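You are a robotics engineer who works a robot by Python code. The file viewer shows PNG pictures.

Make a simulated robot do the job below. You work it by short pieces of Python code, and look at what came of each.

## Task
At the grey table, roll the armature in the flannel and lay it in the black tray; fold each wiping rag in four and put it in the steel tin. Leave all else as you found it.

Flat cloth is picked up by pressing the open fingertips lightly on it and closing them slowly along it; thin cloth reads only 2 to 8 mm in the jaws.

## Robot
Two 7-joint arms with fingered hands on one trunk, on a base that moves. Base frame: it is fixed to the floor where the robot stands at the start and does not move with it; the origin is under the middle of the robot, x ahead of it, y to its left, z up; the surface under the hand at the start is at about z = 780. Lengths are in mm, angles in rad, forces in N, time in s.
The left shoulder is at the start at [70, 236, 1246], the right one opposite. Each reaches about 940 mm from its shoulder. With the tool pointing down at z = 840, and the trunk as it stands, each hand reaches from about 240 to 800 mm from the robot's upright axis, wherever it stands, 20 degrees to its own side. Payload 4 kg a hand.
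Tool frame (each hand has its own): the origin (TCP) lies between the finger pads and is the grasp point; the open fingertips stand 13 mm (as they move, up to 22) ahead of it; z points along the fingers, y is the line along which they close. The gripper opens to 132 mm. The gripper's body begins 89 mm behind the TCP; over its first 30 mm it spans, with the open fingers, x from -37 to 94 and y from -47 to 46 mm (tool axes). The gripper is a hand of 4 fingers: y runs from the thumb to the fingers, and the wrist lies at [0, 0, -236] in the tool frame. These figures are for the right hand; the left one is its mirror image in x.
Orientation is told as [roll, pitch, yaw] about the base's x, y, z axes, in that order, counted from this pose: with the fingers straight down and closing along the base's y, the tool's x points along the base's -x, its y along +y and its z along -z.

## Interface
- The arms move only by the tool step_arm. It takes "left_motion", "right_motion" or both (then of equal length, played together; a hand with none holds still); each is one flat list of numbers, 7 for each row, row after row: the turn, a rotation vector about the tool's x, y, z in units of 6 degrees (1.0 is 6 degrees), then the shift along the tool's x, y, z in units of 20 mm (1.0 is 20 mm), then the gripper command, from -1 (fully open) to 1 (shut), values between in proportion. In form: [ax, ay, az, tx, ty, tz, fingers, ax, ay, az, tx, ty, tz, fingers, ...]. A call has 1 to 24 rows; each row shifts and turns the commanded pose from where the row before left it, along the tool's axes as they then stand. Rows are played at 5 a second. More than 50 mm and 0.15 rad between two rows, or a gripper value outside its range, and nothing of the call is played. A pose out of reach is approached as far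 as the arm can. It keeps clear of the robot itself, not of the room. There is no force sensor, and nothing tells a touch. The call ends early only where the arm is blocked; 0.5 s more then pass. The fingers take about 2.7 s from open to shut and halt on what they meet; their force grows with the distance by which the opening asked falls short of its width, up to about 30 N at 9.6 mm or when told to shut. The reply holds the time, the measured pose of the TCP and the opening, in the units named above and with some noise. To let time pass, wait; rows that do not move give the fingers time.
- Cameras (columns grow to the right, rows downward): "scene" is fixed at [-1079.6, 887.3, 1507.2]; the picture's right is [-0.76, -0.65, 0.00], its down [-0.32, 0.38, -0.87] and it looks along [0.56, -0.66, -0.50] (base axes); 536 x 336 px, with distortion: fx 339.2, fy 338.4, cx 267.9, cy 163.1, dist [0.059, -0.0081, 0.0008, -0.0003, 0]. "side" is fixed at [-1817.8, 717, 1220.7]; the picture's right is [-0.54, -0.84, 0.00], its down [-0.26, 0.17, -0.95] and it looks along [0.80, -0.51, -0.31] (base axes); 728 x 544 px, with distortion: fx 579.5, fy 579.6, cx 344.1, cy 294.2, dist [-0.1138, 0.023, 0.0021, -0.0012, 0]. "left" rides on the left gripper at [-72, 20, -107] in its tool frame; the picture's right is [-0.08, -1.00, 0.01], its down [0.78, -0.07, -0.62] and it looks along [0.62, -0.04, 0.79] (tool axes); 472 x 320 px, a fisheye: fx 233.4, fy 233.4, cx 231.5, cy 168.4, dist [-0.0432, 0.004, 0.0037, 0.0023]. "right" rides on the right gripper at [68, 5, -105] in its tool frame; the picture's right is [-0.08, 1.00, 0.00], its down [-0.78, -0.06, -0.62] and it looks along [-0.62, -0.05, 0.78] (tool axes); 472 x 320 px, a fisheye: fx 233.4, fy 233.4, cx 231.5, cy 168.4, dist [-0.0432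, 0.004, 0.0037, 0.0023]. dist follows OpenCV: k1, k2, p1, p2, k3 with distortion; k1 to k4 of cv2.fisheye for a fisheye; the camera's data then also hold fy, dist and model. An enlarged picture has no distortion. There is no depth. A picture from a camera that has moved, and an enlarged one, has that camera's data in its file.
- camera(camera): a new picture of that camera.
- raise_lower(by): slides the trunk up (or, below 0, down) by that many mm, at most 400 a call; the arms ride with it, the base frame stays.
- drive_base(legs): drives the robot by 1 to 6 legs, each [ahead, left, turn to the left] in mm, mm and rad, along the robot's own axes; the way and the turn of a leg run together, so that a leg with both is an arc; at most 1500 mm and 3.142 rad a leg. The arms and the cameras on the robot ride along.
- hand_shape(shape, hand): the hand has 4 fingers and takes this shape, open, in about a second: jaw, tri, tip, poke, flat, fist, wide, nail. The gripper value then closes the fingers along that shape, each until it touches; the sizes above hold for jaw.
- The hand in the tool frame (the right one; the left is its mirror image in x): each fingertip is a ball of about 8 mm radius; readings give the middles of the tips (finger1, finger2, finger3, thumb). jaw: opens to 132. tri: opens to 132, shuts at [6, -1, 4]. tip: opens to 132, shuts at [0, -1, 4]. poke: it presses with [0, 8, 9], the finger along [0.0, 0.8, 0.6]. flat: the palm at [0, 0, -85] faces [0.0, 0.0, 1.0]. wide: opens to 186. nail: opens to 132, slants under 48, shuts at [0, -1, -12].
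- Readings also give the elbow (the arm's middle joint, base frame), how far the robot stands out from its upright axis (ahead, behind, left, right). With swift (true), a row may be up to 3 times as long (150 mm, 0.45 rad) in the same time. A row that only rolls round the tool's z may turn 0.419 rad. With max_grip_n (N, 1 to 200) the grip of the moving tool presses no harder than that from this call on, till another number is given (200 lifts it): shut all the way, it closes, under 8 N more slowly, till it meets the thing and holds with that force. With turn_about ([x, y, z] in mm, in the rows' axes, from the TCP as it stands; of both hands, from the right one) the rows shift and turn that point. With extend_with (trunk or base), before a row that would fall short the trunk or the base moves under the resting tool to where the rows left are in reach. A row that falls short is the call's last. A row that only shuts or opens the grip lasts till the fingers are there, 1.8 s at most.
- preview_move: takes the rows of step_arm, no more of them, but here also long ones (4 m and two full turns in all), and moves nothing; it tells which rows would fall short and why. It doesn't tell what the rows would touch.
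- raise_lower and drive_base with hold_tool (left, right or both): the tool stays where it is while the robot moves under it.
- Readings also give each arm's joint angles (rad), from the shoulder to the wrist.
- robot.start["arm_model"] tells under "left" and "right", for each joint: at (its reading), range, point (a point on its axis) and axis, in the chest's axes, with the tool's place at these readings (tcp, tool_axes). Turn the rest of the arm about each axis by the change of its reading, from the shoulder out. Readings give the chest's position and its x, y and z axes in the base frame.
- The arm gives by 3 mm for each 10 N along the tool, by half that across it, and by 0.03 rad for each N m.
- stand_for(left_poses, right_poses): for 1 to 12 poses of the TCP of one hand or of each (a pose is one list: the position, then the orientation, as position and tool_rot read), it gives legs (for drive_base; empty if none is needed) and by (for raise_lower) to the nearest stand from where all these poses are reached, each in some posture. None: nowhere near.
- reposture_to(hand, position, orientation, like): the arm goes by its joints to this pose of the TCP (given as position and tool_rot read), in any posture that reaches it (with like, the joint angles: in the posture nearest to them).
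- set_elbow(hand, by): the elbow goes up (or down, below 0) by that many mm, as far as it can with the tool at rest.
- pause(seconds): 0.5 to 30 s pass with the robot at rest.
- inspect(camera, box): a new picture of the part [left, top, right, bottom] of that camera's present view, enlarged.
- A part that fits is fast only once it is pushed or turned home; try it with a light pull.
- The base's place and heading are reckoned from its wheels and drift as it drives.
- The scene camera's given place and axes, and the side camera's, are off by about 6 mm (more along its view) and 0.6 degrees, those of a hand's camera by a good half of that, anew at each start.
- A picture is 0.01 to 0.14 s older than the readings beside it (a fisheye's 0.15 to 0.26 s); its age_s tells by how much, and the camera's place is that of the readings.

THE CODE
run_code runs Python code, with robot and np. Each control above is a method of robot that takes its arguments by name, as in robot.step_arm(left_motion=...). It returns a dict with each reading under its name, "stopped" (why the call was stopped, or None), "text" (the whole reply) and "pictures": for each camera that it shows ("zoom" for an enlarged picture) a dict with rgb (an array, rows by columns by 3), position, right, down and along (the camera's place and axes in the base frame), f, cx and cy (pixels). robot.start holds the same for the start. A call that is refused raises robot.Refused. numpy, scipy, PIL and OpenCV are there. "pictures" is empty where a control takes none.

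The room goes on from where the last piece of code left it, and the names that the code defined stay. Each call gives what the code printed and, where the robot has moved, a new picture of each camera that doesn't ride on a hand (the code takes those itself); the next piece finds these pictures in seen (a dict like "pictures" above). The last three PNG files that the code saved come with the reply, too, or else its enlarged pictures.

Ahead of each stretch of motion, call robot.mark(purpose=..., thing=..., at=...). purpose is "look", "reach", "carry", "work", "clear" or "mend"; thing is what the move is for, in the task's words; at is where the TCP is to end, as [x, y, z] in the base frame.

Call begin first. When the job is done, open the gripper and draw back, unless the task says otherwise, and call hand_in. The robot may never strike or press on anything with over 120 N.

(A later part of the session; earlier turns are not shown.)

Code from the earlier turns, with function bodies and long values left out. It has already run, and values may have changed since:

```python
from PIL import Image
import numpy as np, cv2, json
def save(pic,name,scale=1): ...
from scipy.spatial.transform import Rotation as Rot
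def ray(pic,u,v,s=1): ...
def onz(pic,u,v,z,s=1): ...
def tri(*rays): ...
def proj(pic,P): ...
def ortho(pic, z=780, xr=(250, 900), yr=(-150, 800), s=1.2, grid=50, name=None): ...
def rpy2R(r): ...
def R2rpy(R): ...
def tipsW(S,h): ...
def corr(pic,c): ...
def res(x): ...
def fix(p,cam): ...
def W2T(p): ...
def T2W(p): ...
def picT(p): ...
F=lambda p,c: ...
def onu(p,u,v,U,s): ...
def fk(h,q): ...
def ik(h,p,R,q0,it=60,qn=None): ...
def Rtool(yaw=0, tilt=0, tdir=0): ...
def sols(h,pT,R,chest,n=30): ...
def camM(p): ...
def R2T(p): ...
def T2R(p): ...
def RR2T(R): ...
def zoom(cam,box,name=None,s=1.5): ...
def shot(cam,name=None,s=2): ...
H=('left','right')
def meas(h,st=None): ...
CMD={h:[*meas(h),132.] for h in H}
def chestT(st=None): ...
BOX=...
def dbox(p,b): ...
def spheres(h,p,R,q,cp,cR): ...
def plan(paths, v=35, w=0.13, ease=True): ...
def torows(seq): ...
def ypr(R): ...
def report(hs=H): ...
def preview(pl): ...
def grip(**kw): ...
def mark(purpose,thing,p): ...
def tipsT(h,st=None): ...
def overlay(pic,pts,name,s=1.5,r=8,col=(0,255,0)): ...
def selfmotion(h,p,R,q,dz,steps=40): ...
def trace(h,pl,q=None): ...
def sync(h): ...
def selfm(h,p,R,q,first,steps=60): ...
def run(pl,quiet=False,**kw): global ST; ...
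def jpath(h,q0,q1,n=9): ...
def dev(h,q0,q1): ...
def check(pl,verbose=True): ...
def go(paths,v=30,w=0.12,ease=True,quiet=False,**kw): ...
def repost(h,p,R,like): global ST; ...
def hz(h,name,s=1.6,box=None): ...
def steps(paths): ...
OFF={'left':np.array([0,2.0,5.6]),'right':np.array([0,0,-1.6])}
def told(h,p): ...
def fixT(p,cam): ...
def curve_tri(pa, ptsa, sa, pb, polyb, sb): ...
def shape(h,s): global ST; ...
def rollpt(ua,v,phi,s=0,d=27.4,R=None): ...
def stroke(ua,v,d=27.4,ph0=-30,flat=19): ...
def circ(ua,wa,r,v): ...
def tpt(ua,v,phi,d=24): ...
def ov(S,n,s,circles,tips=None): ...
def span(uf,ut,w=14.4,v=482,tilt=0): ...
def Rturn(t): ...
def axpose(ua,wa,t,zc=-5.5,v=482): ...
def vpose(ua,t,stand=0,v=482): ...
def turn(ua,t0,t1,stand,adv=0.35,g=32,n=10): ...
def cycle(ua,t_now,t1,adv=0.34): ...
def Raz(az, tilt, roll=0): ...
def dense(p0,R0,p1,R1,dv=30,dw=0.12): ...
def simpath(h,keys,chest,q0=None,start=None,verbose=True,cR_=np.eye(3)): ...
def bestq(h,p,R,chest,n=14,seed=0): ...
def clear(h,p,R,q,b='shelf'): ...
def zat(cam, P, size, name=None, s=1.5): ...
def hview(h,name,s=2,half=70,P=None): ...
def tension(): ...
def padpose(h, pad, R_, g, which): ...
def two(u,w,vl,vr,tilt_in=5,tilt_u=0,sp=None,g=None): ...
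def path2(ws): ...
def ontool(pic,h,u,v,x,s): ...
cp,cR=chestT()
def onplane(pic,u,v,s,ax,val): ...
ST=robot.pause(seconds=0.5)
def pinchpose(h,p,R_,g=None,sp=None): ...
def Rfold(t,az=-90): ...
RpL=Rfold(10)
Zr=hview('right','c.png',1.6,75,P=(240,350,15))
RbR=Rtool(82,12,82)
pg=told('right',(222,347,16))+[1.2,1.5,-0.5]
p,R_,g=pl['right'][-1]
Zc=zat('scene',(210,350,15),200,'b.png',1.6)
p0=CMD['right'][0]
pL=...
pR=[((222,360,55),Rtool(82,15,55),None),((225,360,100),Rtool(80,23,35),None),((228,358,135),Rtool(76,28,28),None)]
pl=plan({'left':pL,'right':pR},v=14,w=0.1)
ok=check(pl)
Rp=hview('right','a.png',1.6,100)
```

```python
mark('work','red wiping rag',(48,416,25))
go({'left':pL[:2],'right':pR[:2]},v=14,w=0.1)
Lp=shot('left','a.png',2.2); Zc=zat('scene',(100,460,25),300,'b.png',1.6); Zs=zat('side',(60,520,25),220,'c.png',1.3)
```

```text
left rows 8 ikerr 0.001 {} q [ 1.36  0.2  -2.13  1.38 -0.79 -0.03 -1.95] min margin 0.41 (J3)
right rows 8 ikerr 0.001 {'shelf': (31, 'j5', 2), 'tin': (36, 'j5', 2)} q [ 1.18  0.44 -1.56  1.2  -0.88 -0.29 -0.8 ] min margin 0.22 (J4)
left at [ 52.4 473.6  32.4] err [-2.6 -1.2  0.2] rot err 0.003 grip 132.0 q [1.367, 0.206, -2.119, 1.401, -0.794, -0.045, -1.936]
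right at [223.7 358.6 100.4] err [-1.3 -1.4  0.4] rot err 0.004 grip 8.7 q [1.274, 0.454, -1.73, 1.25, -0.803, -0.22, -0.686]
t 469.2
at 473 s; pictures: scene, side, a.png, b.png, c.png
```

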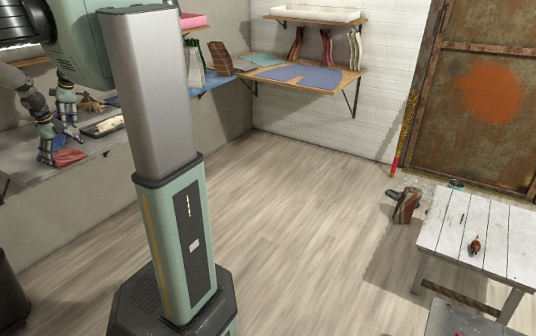

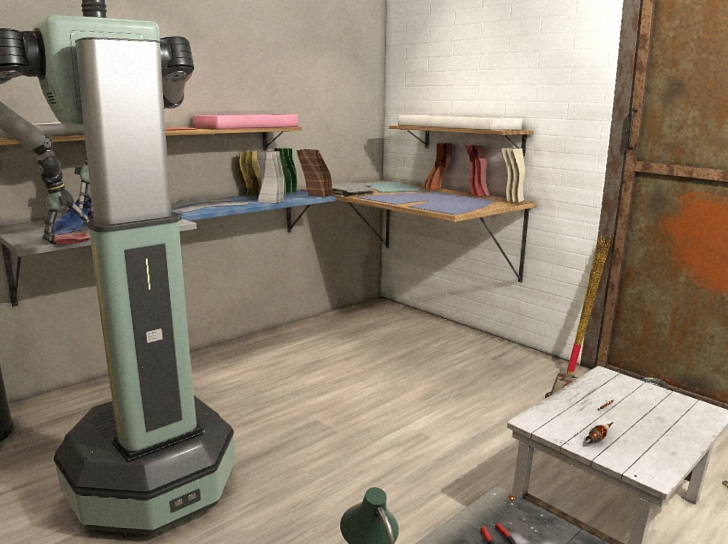

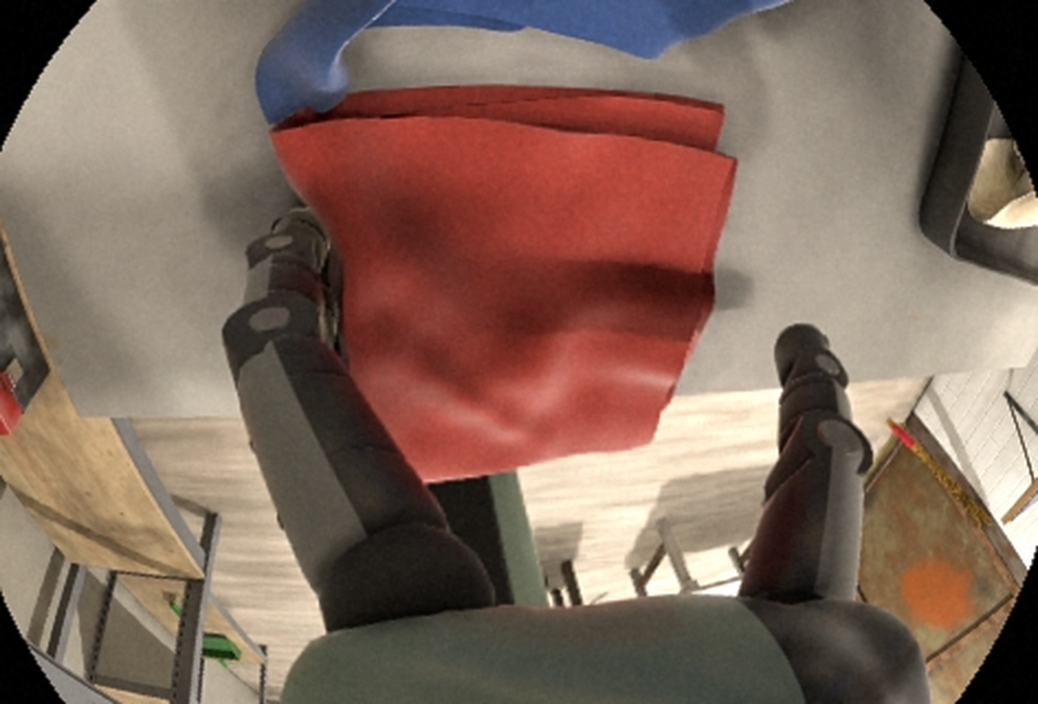

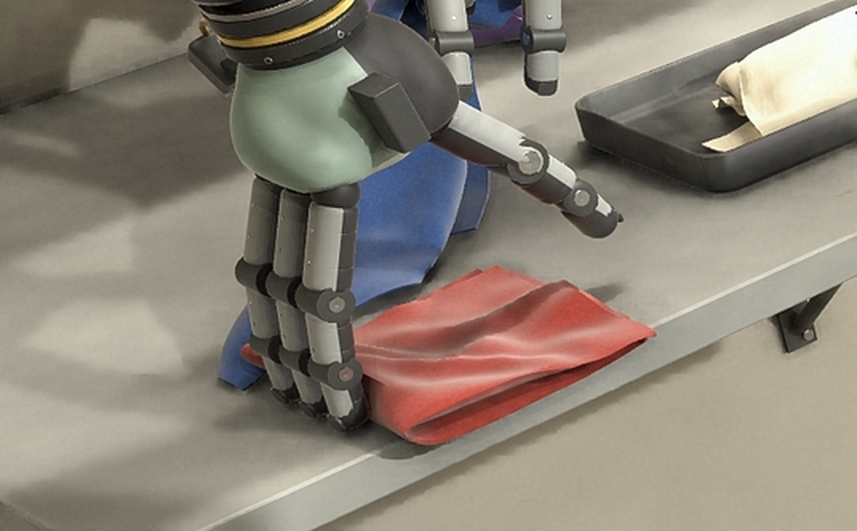

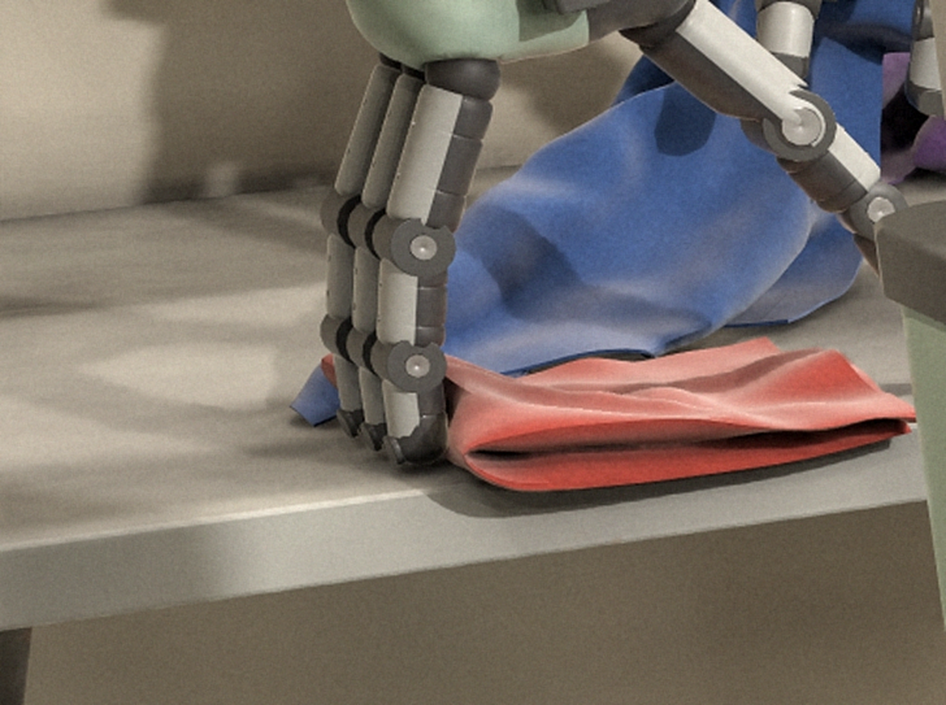

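```python
print('packet',[onz(Lp,u,v,w,2.2).round(1).tolist() for u,v,w in [(272,132,18),(725,106,5),(737,158,10),(652,443,12),(425,481,8)]], 'front edge',[onz(Lp,u,v,0,2.2).round(1).tolist() for u,v in [(200,419),(720,391)]])
print('side: blue tip',onz(Zs,290,406,5,1.3).round(),onz(Zs,315,426,1,1.3).round(),'front-left',onz(Zs,470,470,3,1.3).round(),'front-right',onz(Zs,908,430,3,1.3).round())
print('scene',[onz(Zc,u,v,w,1.6).round().tolist() for u,v,w in [(220,380,4),(497,266,5),(655,336,10),(420,443,3)]])
```

```text
packet [[106.2, 542.9, 18.0], [116.5, 431.6, 5.0], [103.0, 427.6, 10.0], [-2.2, 428.8, 12.0], [-17.9, 511.1, 8.0]] front edge [[8.7, 592.2, 0.0], [10.4, 396.9, -0.0]]
side: blue tip [118. 558.   5.] [104. 556.   1.] front-left [  4. 540.   3.] front-right [-23. 428.   3.]
scene [[114.0, 560.0, 4.0], [110.0, 425.0, 5.0], [-31.0, 430.0, 10.0], [-18.0, 541.0, 3.0]]
at 473 s; pictures: none, as the robot has not moved
```

```python
SH={'left':'jaw','right':'tip'}
def handpts(h,p,R_,g):
    sx=1 if h=='right' else -1; y=max(g,0)/2+9; P=[]
    def finger(x,y):
        sl=np.radians(np.interp(y,[8,35,74,103],[48,33,0,-15])); tip=np.array([x,y,5 if y<90 else -12]); dip=tip+22*np.array([0,np.sin(sl),-np.cos(sl)])
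        mcp=np.array([x,32,-92]); pip=np.array([x,np.interp(y,[8,35,74,103],[42,56,68,78]),-48]); return [(tip,9),(dip,10),(pip,11),((pip+mcp)/2,11),((pip+dip)/2,10)]
    P+=finger(0,y)
    for x in (-23,23): P+=finger(x,y if SH[h]=='jaw' else (80 if g<0 else 103))
    P+=[(np.array([0,-y,4]),10),(np.array([0,-y-np.interp(y,[8,35,74],[14,5,-3]),-15]),11),(np.array([0,-np.interp(y,[8,35,74],[40,53,66]),-44]),12),(np.array([0,-np.interp(y,[8,74],[34,48]),-70]),12)]
    P+=[(np.array([0,0,-115]),46),(np.array([sx*72,8,-105]),22),(np.array([0,0,-170]),38),(np.array([0,0,-236]),48)]
    return np.array([p-OFF[h]+R_@c for c,r in P]),np.array([r for c,r in P])
def handclear(pl):
    n=len(next(iter(pl.values()))); best=(1e9,); bb={}
    for i in range(n):
        S_={h:handpts(h,*(pl[h][i] if h in pl else CMD[h])) for h in H}
        D_=np.linalg.norm(S_['left'][0][:,None]-S_['right'][0][None],axis=2)-S_['left'][1][:,None]-S_['right'][1][None]
        if D_.min()<best[0]: best=(round(D_.min()),i,tuple(int(x) for x in np.unravel_index(D_.argmin(),D_.shape)))
        for h in pl:
            for b in BOX:
                d=[dbox(c,BOX[b])-r for c,r in zip(*S_[h])]
                if min(d)<bb.get((h,b),(25,))[0]: bb[(h,b)]=(round(min(d),1),i,int(np.argmin(d)))
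    print('hand-hand',best,bb); return best[0]
pL=[(padpose('left',(51,497,10.5),RpL,132,1),RpL,132),(padpose('left',(50,449,10.5),RpL,132,1),RpL,132)]
pR=[((248,362,122),Rtool(78,30,25),None),((265,366,148),Rtool(74,35,20),None)]
pl=plan({'left':pL,'right':pR},v=13,w=0.1); ok=check(pl); d=handclear(pl)
assert ok and d>15
mark('work','red wiping rag',(50,378,25)); run(pl)
Lp=shot('left','a.png',2.2); Zc=zat('scene',(120,410,50),320,'b.png',1.6); Rp=shot('right','c.png',2.2)
```

```text
left rows 9 ikerr 0.001 {} q [ 1.32 -0.04 -2.09  1.17 -0.84  0.   -1.88] min margin 0.36 (J2)
right rows 9 ikerr 0.001 {} q [ 1.28  0.48 -1.71  1.35 -0.66 -0.44 -0.63] min margin 0.66 (J5)
arm-arm (49, 'j5', 'wrist', 9)
hand-hand (32, 7, (20, 9)) {('left', 'table'): (np.float64(-0.4), 0, 0)}
left at [ 49.4 376.4  32.4] err [-2.6 -2.4  0.2] rot err 0.004 grip 132.0 q [1.319, -0.04, -2.079, 1.19, -0.853, -0.012, -1.871]
right at [263.6 363.8 148. ] err [-1.4 -2.2  0. ] rot err 0.004 grip 8.4 q [1.283, 0.503, -1.702, 1.381, -0.667, -0.454, -0.623]
t 476.2
at 478 s; pictures: scene, side, a.png, b.png, c.png
```

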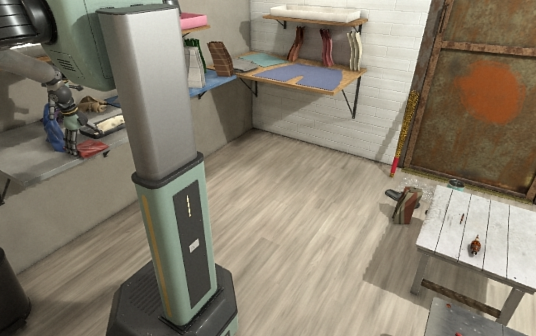

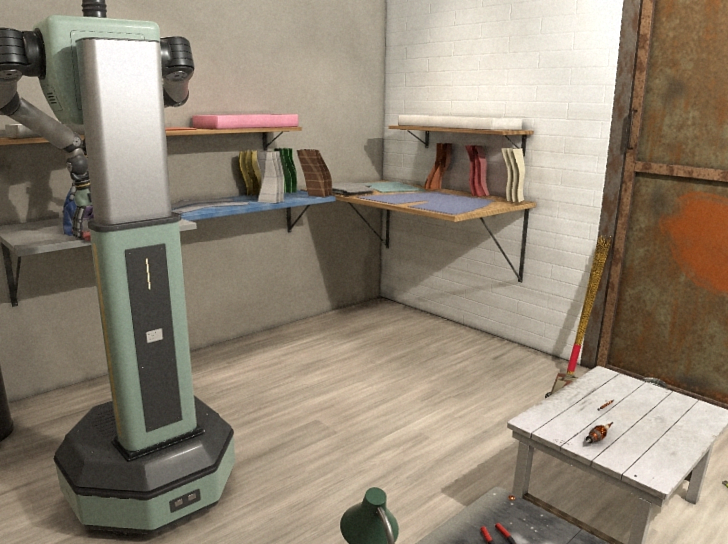

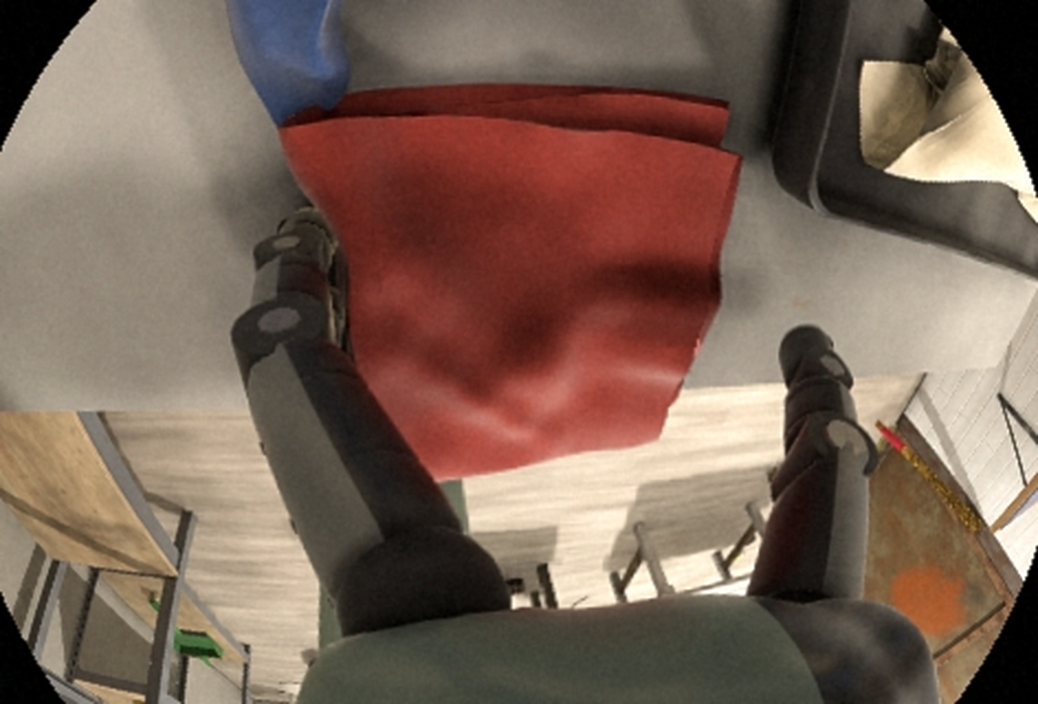

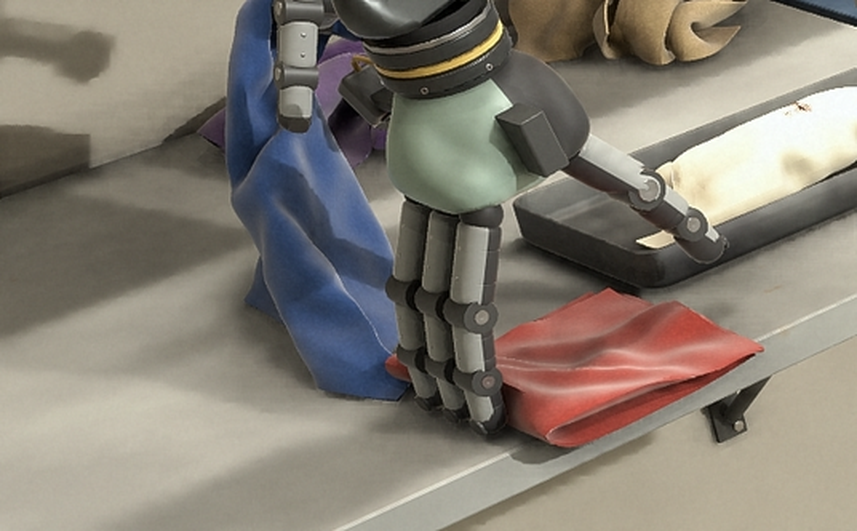

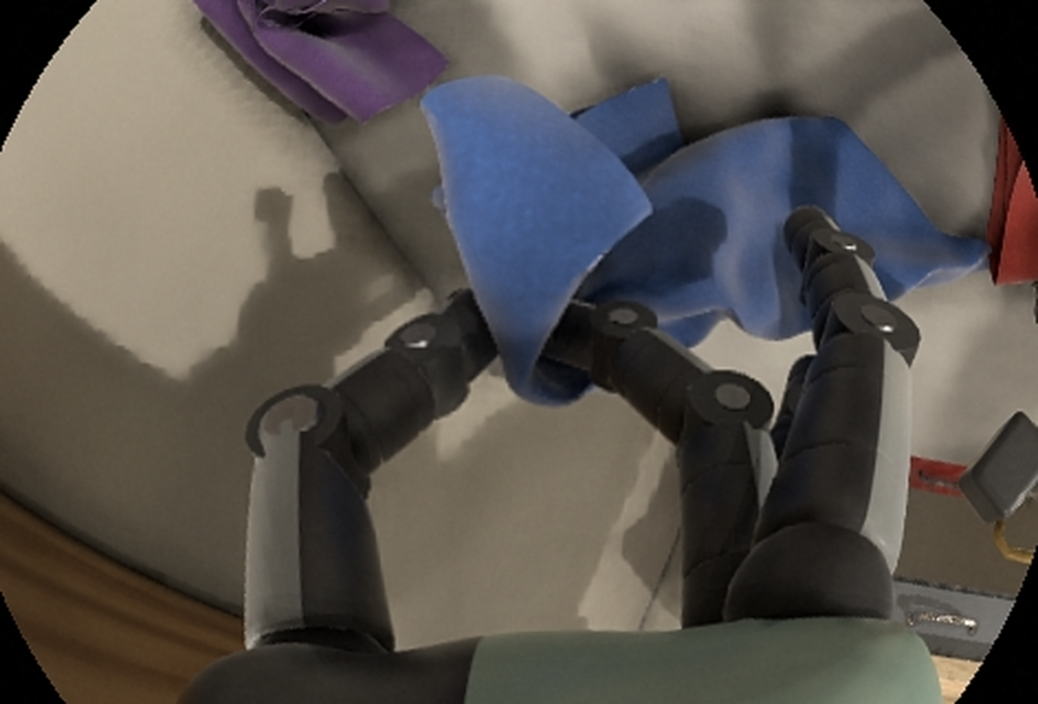

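```python
p0=CMD['left'][0]
RaL=Raz(-72,78,-90); RpR=Rtool(12,24,80)
pL=[(p0+[0,14,14],None,None),((45,470,85),Rtool(12,22,-85),110),((35,570,140),Raz(-80,48,-50),85),((5,640,160),RaL,60)]
pR=[((262,368,152),None,None),((235,385,180),Rtool(62,32,28),None),((150,440,215),Rtool(38,26,52),None),((50,498,222),RpR,None)]
pl=plan({'left':pL,'right':pR},v=32,w=0.125); ok=check(pl); d=handclear(pl)
print([round(np.linalg.norm(p-[108,452,10])) for p,R_,g in pl['right']])
Zr=hview('right','a.png',1.6,80,P=(275,335,120))
```

```text
left rows 20 ikerr 0.000 {} q [ 0.71  1.17 -1.66  1.66  0.21  0.71 -0.74] min margin 0.37 (J2)
right rows 20 ikerr 0.000 {} q [ 1.17  0.41 -1.3   1.74 -1.3  -0.28  0.96] min margin 0.16 (J5)
arm-arm (49, 'j5', 'wrist', 0)
hand-hand (34, 1, (20, 7)) {('left', 'table'): (np.float64(-0.4), 0, 0)}
[226, 226, 225, 224, 223, 220, 218, 216, 215, 213, 212, 211, 209, 209, 209, 210, 212, 214, 218, 222, 225]
at 478 s; pictures: a.png
```

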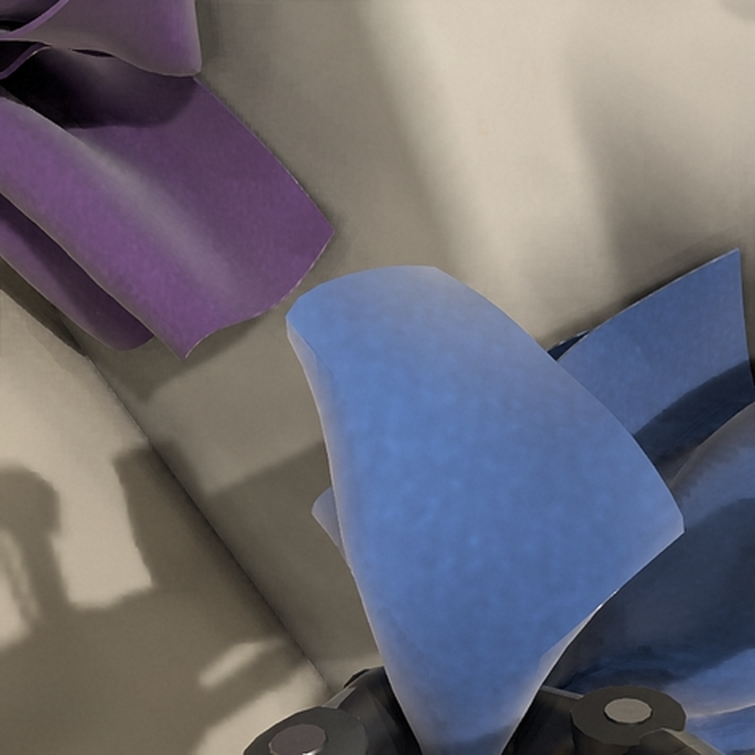

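```python
assert ok and d>15
mark('reach',"blue wiping rag's corner",(10,510,150)); run(pl); shape('left','tip'); SH['left']='tip'
Lp=shot('left','a.png',2.2); Zc=zat('scene',(60,480,130),330,'b.png',1.6); Zs=zat('side',(50,500,140),260,'c.png',1.3); Rp=shot('right')
```

```text
left at [  2.8 638.1 160.3] err [-2.2 -1.9  0.3] rot err 0.002 grip 59.4 q [0.682, 1.178, -1.623, 1.686, 0.183, 0.696, -0.761]
right at [ 48.8 497.7 222.4] err [-1.2 -0.3  0.4] rot err 0.003 grip 8.4 q [1.236, 0.44, -1.393, 1.777, -1.234, -0.237, 1.002]
t 483.6
left tip None [[-22.7, 97.6, -7.1], [0.7, 71.2, 6.4], [22.8, 99.8, -10.1], [1.0, -72.7, 4.8]]
at 485 s; pictures: scene, side, a.png, b.png, c.png
```

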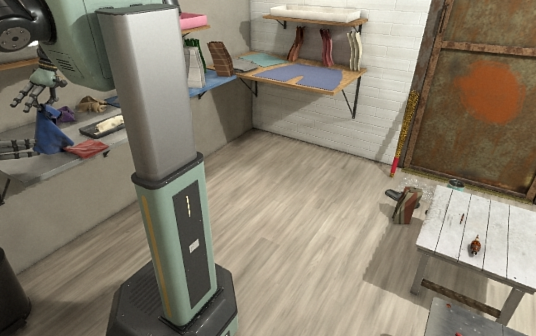

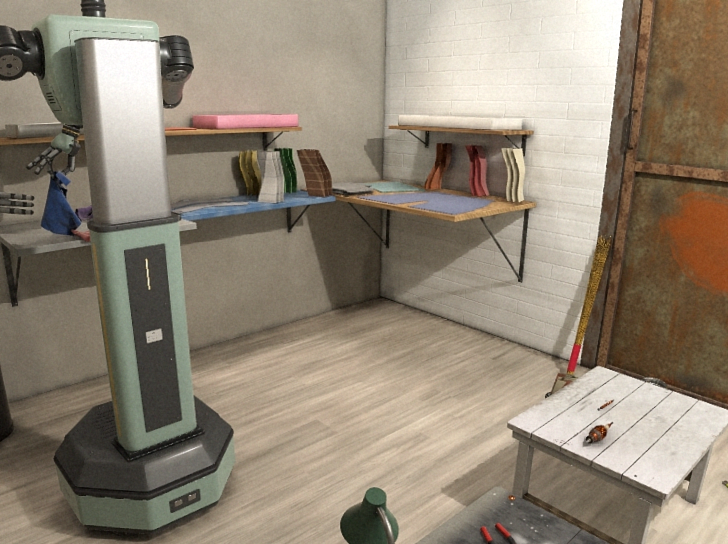

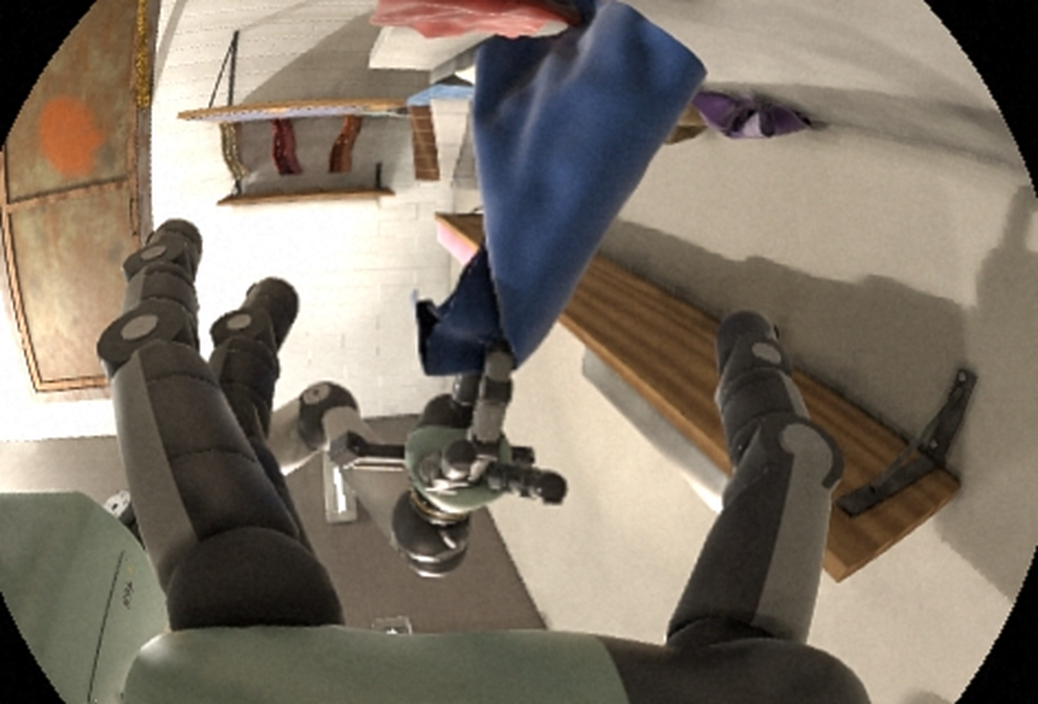

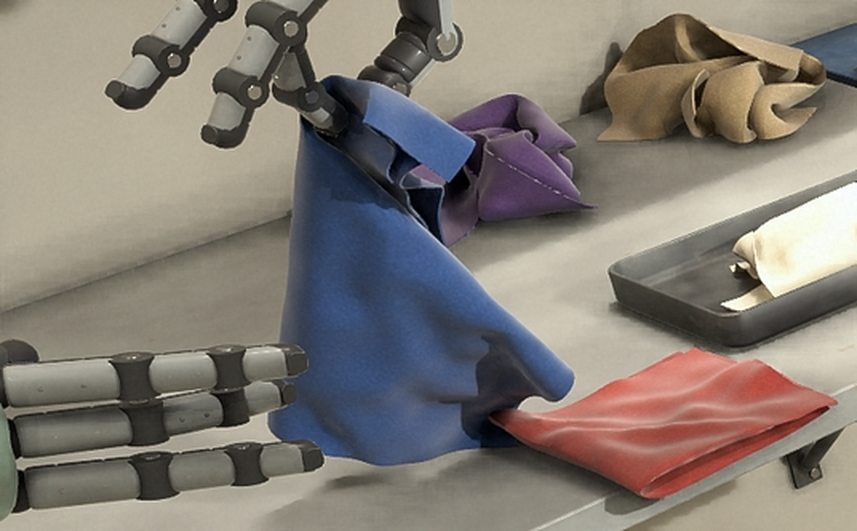

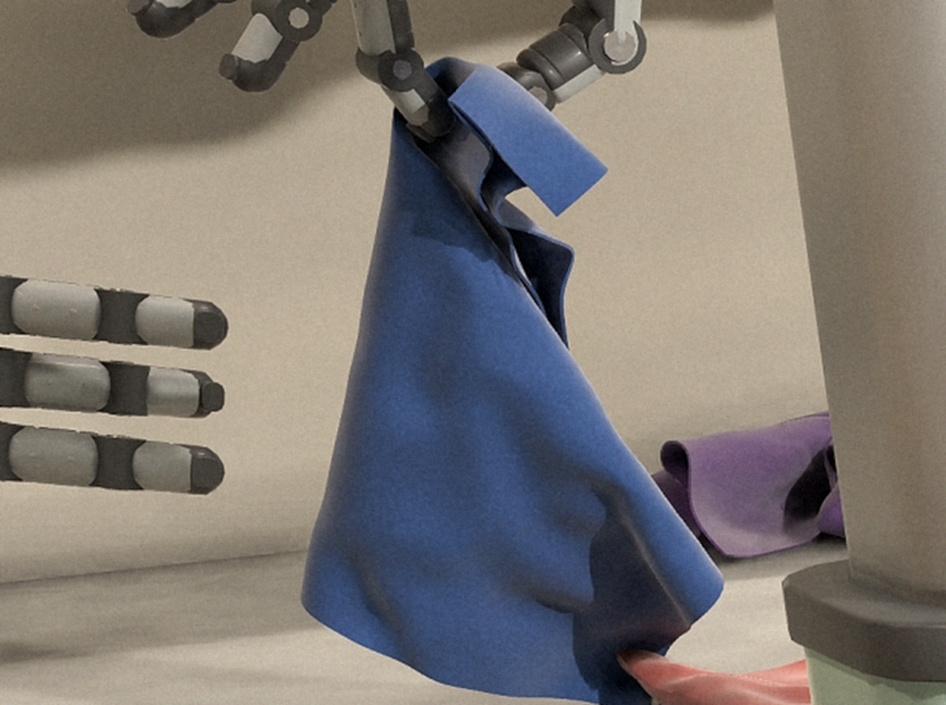

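```python
P_=(25,480,205)
Zs=zat('side',P_,130,None); Zc=zat('scene',P_,150,None); Zl=hview('left',None,1,36,P=P_); Zr=hview('right',None,1,95,P=P_)
def gsave(z_,name,s,gam=0.7):
    im=np.clip((z_['rgb']/255.)**gam*255,0,255).astype(np.uint8); Image.fromarray(im).resize((int(im.shape[1]*s),int(im.shape[0]*s)),Image.LANCZOS).save(name)
def mosaic(zs,name,s=1.4,gam=0.7):
    ims=[np.array(Image.fromarray(np.clip((z_['rgb']/255.)**gam*255,0,255).astype(np.uint8)).resize((int(z_['rgb'].shape[1]*s),int(z_['rgb'].shape[0]*s)),Image.LANCZOS)) for z_ in zs]
    Hh=max(i.shape[0] for i in ims); out=np.hstack([np.pad(i,((0,Hh-i.shape[0]),(0,0),(0,0))) for i in ims]); Image.fromarray(out).save(name); print('offsets',np.cumsum([0]+[i.shape[1] for i in ims]))
gsave(Zl,'a.png',1.8,0.55); gsave(Zr,'b.png',1.8); mosaic([Zs,Zc],'c.png',1.3)
```

```text
offsets [   0  946 1642]
at 485 s; pictures: a.png, b.png, c.png
```

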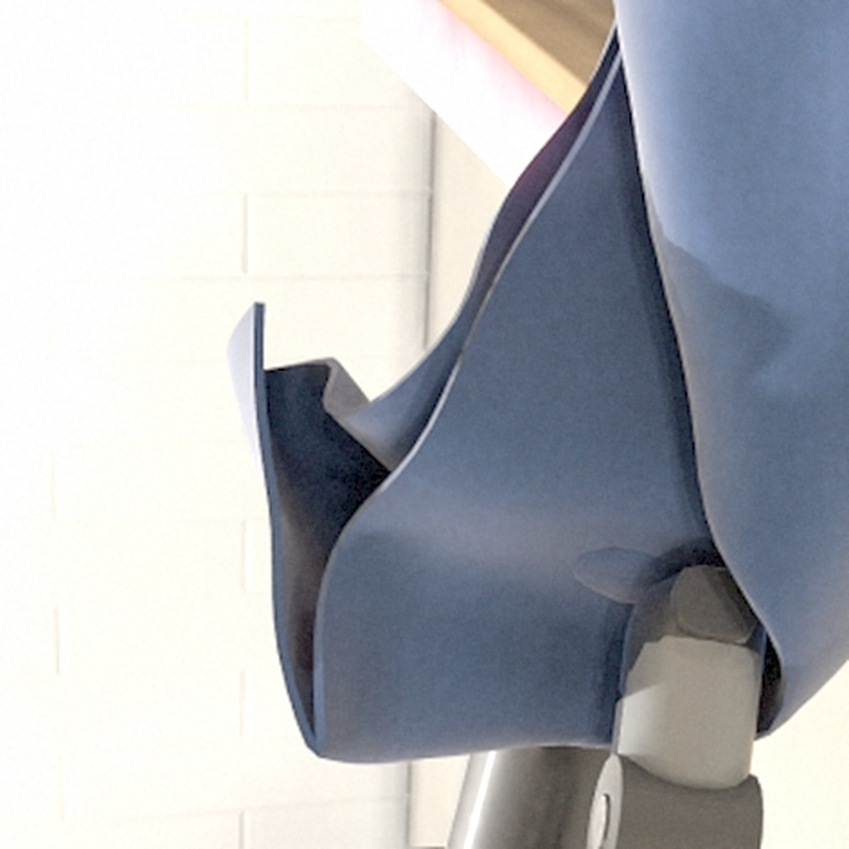

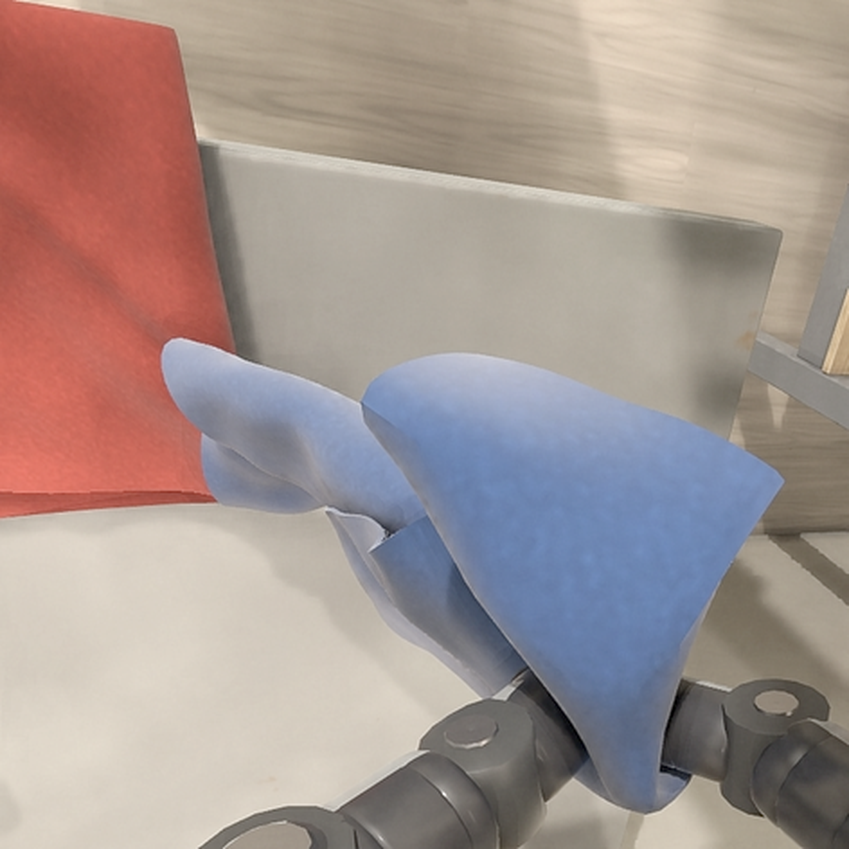

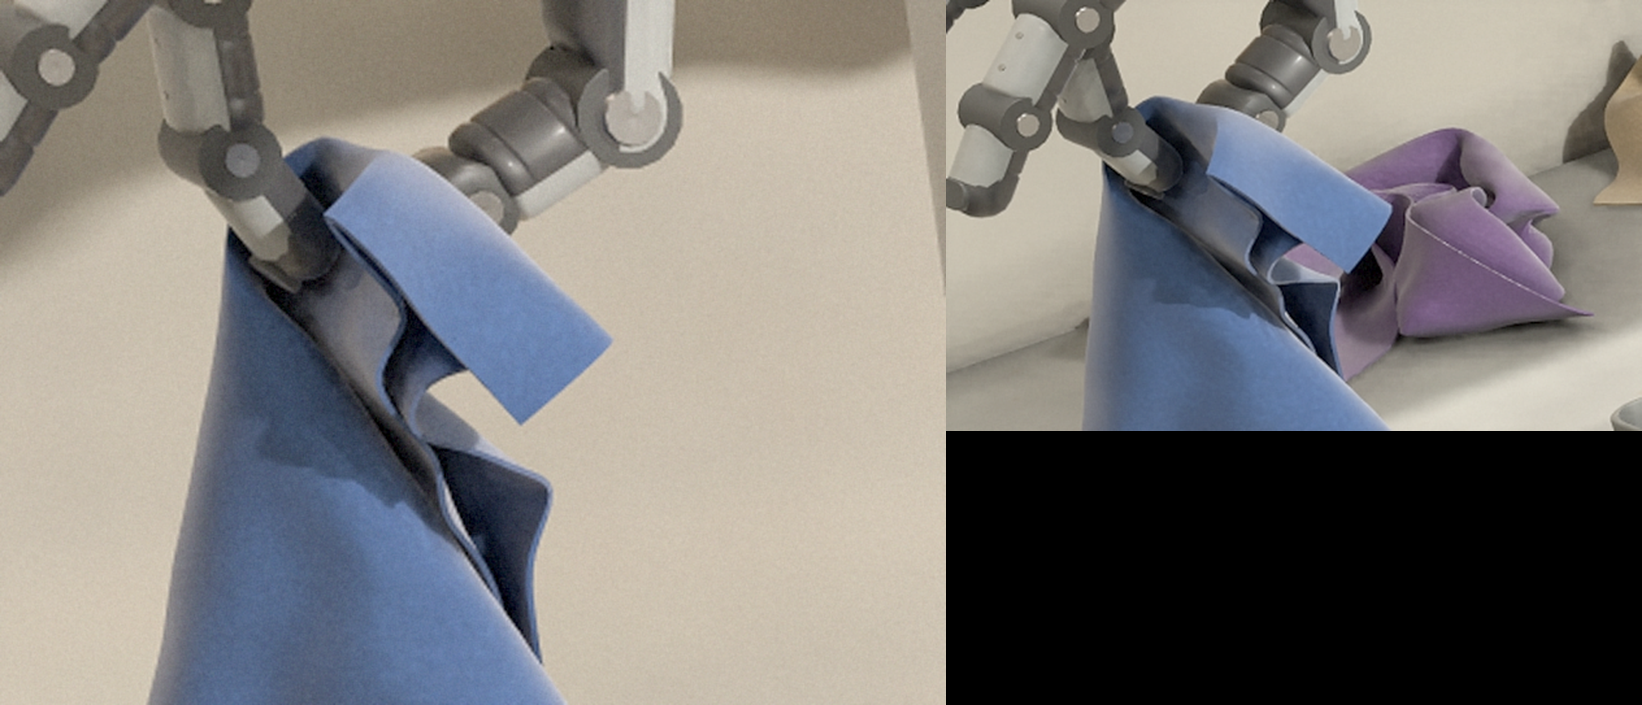

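```python
C3,e=tri(ray(Zl,259,303,1.8),ray(Zs,521,424,1.3),ray(Zc,1350-946,272,1.3)); print('corner',C3.round(1),e)
print('hem A end',tri(ray(Zl,318,752,1.8),ray(Zs,325,215,1.3),ray(Zr,783,480,1.8)))
print('hem B end',tri(ray(Zl,229,348,1.8),ray(Zs,611,341,1.3),ray(Zr,363,403,1.8)))
curve_tri(Zl,[(262,380),(268,480),(277,600),(290,700)],1.8,Zs,[(521,424),(470,370),(420,315),(370,260),(325,215)],1.3)
print('rest hem')
curve_tri(Zl,[(320,650),(335,540),(390,475),(440,395),(480,300),(540,200)],1.8,Zs,[(325,215),(380,268),(402,305),(398,335),(380,370),(385,400),(430,460),(440,510),(490,590)],1.3)
print(tipsT('right')-OFF['right']); print(Zl['position'])
```

```text
corner [  5.4 478.9 190.9] [1.4, 1.5, 0.3]
hem A end (array([  6.51, 507.86, 231.56]), [4.1, 2.1, 2.6])
hem B end (array([  6.14, 461.07, 203.85]), [3.7, 2.8, 2.1])
(262, 380) [  4.8 482.2 196.6] [0.1, 0.1]
(268, 480) [  4.5 488.3 205.2] [0.1, 0.1]
(277, 600) [  4.2 495.3 215.6] [0.0, 0.0]
(290, 700) [  4.6 501.  224.2] [0.1, 0.1]
rest hem
(320, 650) [  8.2 498.1 220.3] [0.0, 0.0]
(335, 540) [  9.4 499.  207.9] [0.0, 0.0]
(390, 475) [ 14.5 500.3 200.6] [0.0, 0.0]
(440, 395) [ 20.1 497.  193.6] [0.0, 0.0]
(480, 300) [ 25.1 491.7 185.5] [0.0, 0.0]
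(540, 200) [ 31.6 489.2 176.1] [0.1, 0.1]
[[  9.83 566.07 246.14]
 [ 48.07 503.17 224.33]
 [ 51.53 581.31 261.84]
 [ 51.79 487.53 217.67]]
[-39.34 740.12 107.8 ]
at 485 s; pictures: none, as the robot has not moved
```

```python
pr,Rr_=meas('right'); pr=pr-OFF['right']
toolc=lambda P: Rr_.T@(np.array(P,float)-pr)
cT=toolc((5.4,478.9,190.9)); aT=Rr_.T@np.array([0,.57,.82]); bT=Rr_.T@np.array([0,-.81,.58]); print(cT.round(),aT.round(2),bT.round(2))
for az,ti,ro in [(80,70,180),(80,70,-155),(85,68,-150),(70,70,-150),(90,65,-160)]:
    R_=Raz(az,ti,ro); P=np.array([70,485,215.]); c=P+R_@cT; a=R_@aT; b=R_@bT; n=np.cross(a,b)
    print((az,ti,ro),'turn %.0f'%np.degrees(Rot.from_matrix(R_@Rr_.T).magnitude()),'corner',c.round(),'A',a.round(2),'B',b.round(2),'n',n.round(2))
    simpath('right',[('t',P,R_)],cp)
```

```text
[ 50. -20.  20.] [-0.22  0.82 -0.52] [ 0.05 -0.51 -0.85]
(80, 70, 180) turn 51 corner [ 22. 505. 189.] A [ 0.18 -0.24  0.95] B [-0.22 -0.95 -0.19] n [ 0.95 -0.18 -0.23]
t        e0.000 mg 0.80 J4  [ 0.7   0.75 -1.16  1.71 -0.49  0.25  0.75] elbow [-188.    8.  392.]
(80, 70, -155) turn 65 corner [ 20. 514. 211.] A [ 0.49 -0.36  0.79] B [-0.42 -0.89 -0.12] n [ 0.75 -0.28 -0.59]
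t        e0.000 mg 0.80 J4  [ 0.64  0.73 -1.07  1.71 -0.56  0.23  1.15] elbow [-195.   13.  381.]
(85, 68, -150) turn 64 corner [ 18. 511. 215.] A [ 0.58 -0.31  0.75] B [-0.38 -0.92 -0.07] n [ 0.71 -0.25 -0.65]
t        e0.000 mg 0.78 J5  [ 0.7   0.7  -1.07  1.65 -0.68  0.28  1.2 ] elbow [-179.   22.  386.]
(70, 70, -150) turn 74 corner [ 27. 523. 216.] A [ 0.47 -0.47  0.74] B [-0.61 -0.78 -0.1 ] n [ 0.63 -0.4  -0.66]
t        e0.000 mg 0.68 J4  [ 0.55  0.77 -1.06  1.83 -0.39  0.04  1.29] elbow [-220.    3.  371.]
(90, 65, -160) turn 53 corner [ 16. 502. 205.] A [ 0.49 -0.18  0.85] B [-0.22 -0.97 -0.06] n [ 0.84 -0.16 -0.52]
t        e0.000 mg 0.70 J5  [ 0.8   0.67 -1.13  1.59 -0.77  0.33  1.  ] elbow [-157.   30.  401.]
at 485 s; pictures: none, as the robot has not moved
```

```python
RpR=Raz(96,66,-156); RaL=Raz(-84,82,-60)
pl=plan({'right':[((66,488,214),RpR,None)],'left':[((10,592,212),RaL,50)]},v=30,w=0.12); ok=check(pl); d=handclear(pl); assert ok and d>15
mark('reach',"blue wiping rag's corner",(18,490,215)); run(pl)
P_=(20,495,210)
Zs=zat('side',P_,130,None); Zc=zat('scene',P_,150,None); Zl=hview('left',None,1,55,P=P_); Zr=hview('right',None,1,95,P=P_)
gsave(Zl,'a.png',1.8,0.55); gsave(Zr,'b.png',1.8); mosaic([Zs,Zc],'c.png',1.3)
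```

```text
left rows 10 ikerr 0.001 {} q [ 0.91  1.1  -1.72  1.67  0.07  0.83 -1.26] min margin 0.84 (J4)
right rows 10 ikerr 0.001 {} q [ 0.84  0.61 -1.13  1.48 -0.87  0.43  0.97] min margin 0.24 (J5)
hand-hand (75, 8, (15, 10)) {}
right at [ 64.5 486.5 214.9] err [-1.5 -1.5  0.9] rot err 0.004 grip 8.1 q [0.826, 0.628, -1.114, 1.508, -0.876, 0.419, 0.969]
left at [  7.1 589.  212.6] err [-2.9 -3.   0.6] rot err 0.004 grip 53.1 q [0.929, 1.112, -1.754, 1.703, 0.084, 0.813, -1.255]
t 487.2
offsets [   0  946 1642]
at 488 s; pictures: scene, side, a.png, b.png, c.png
```

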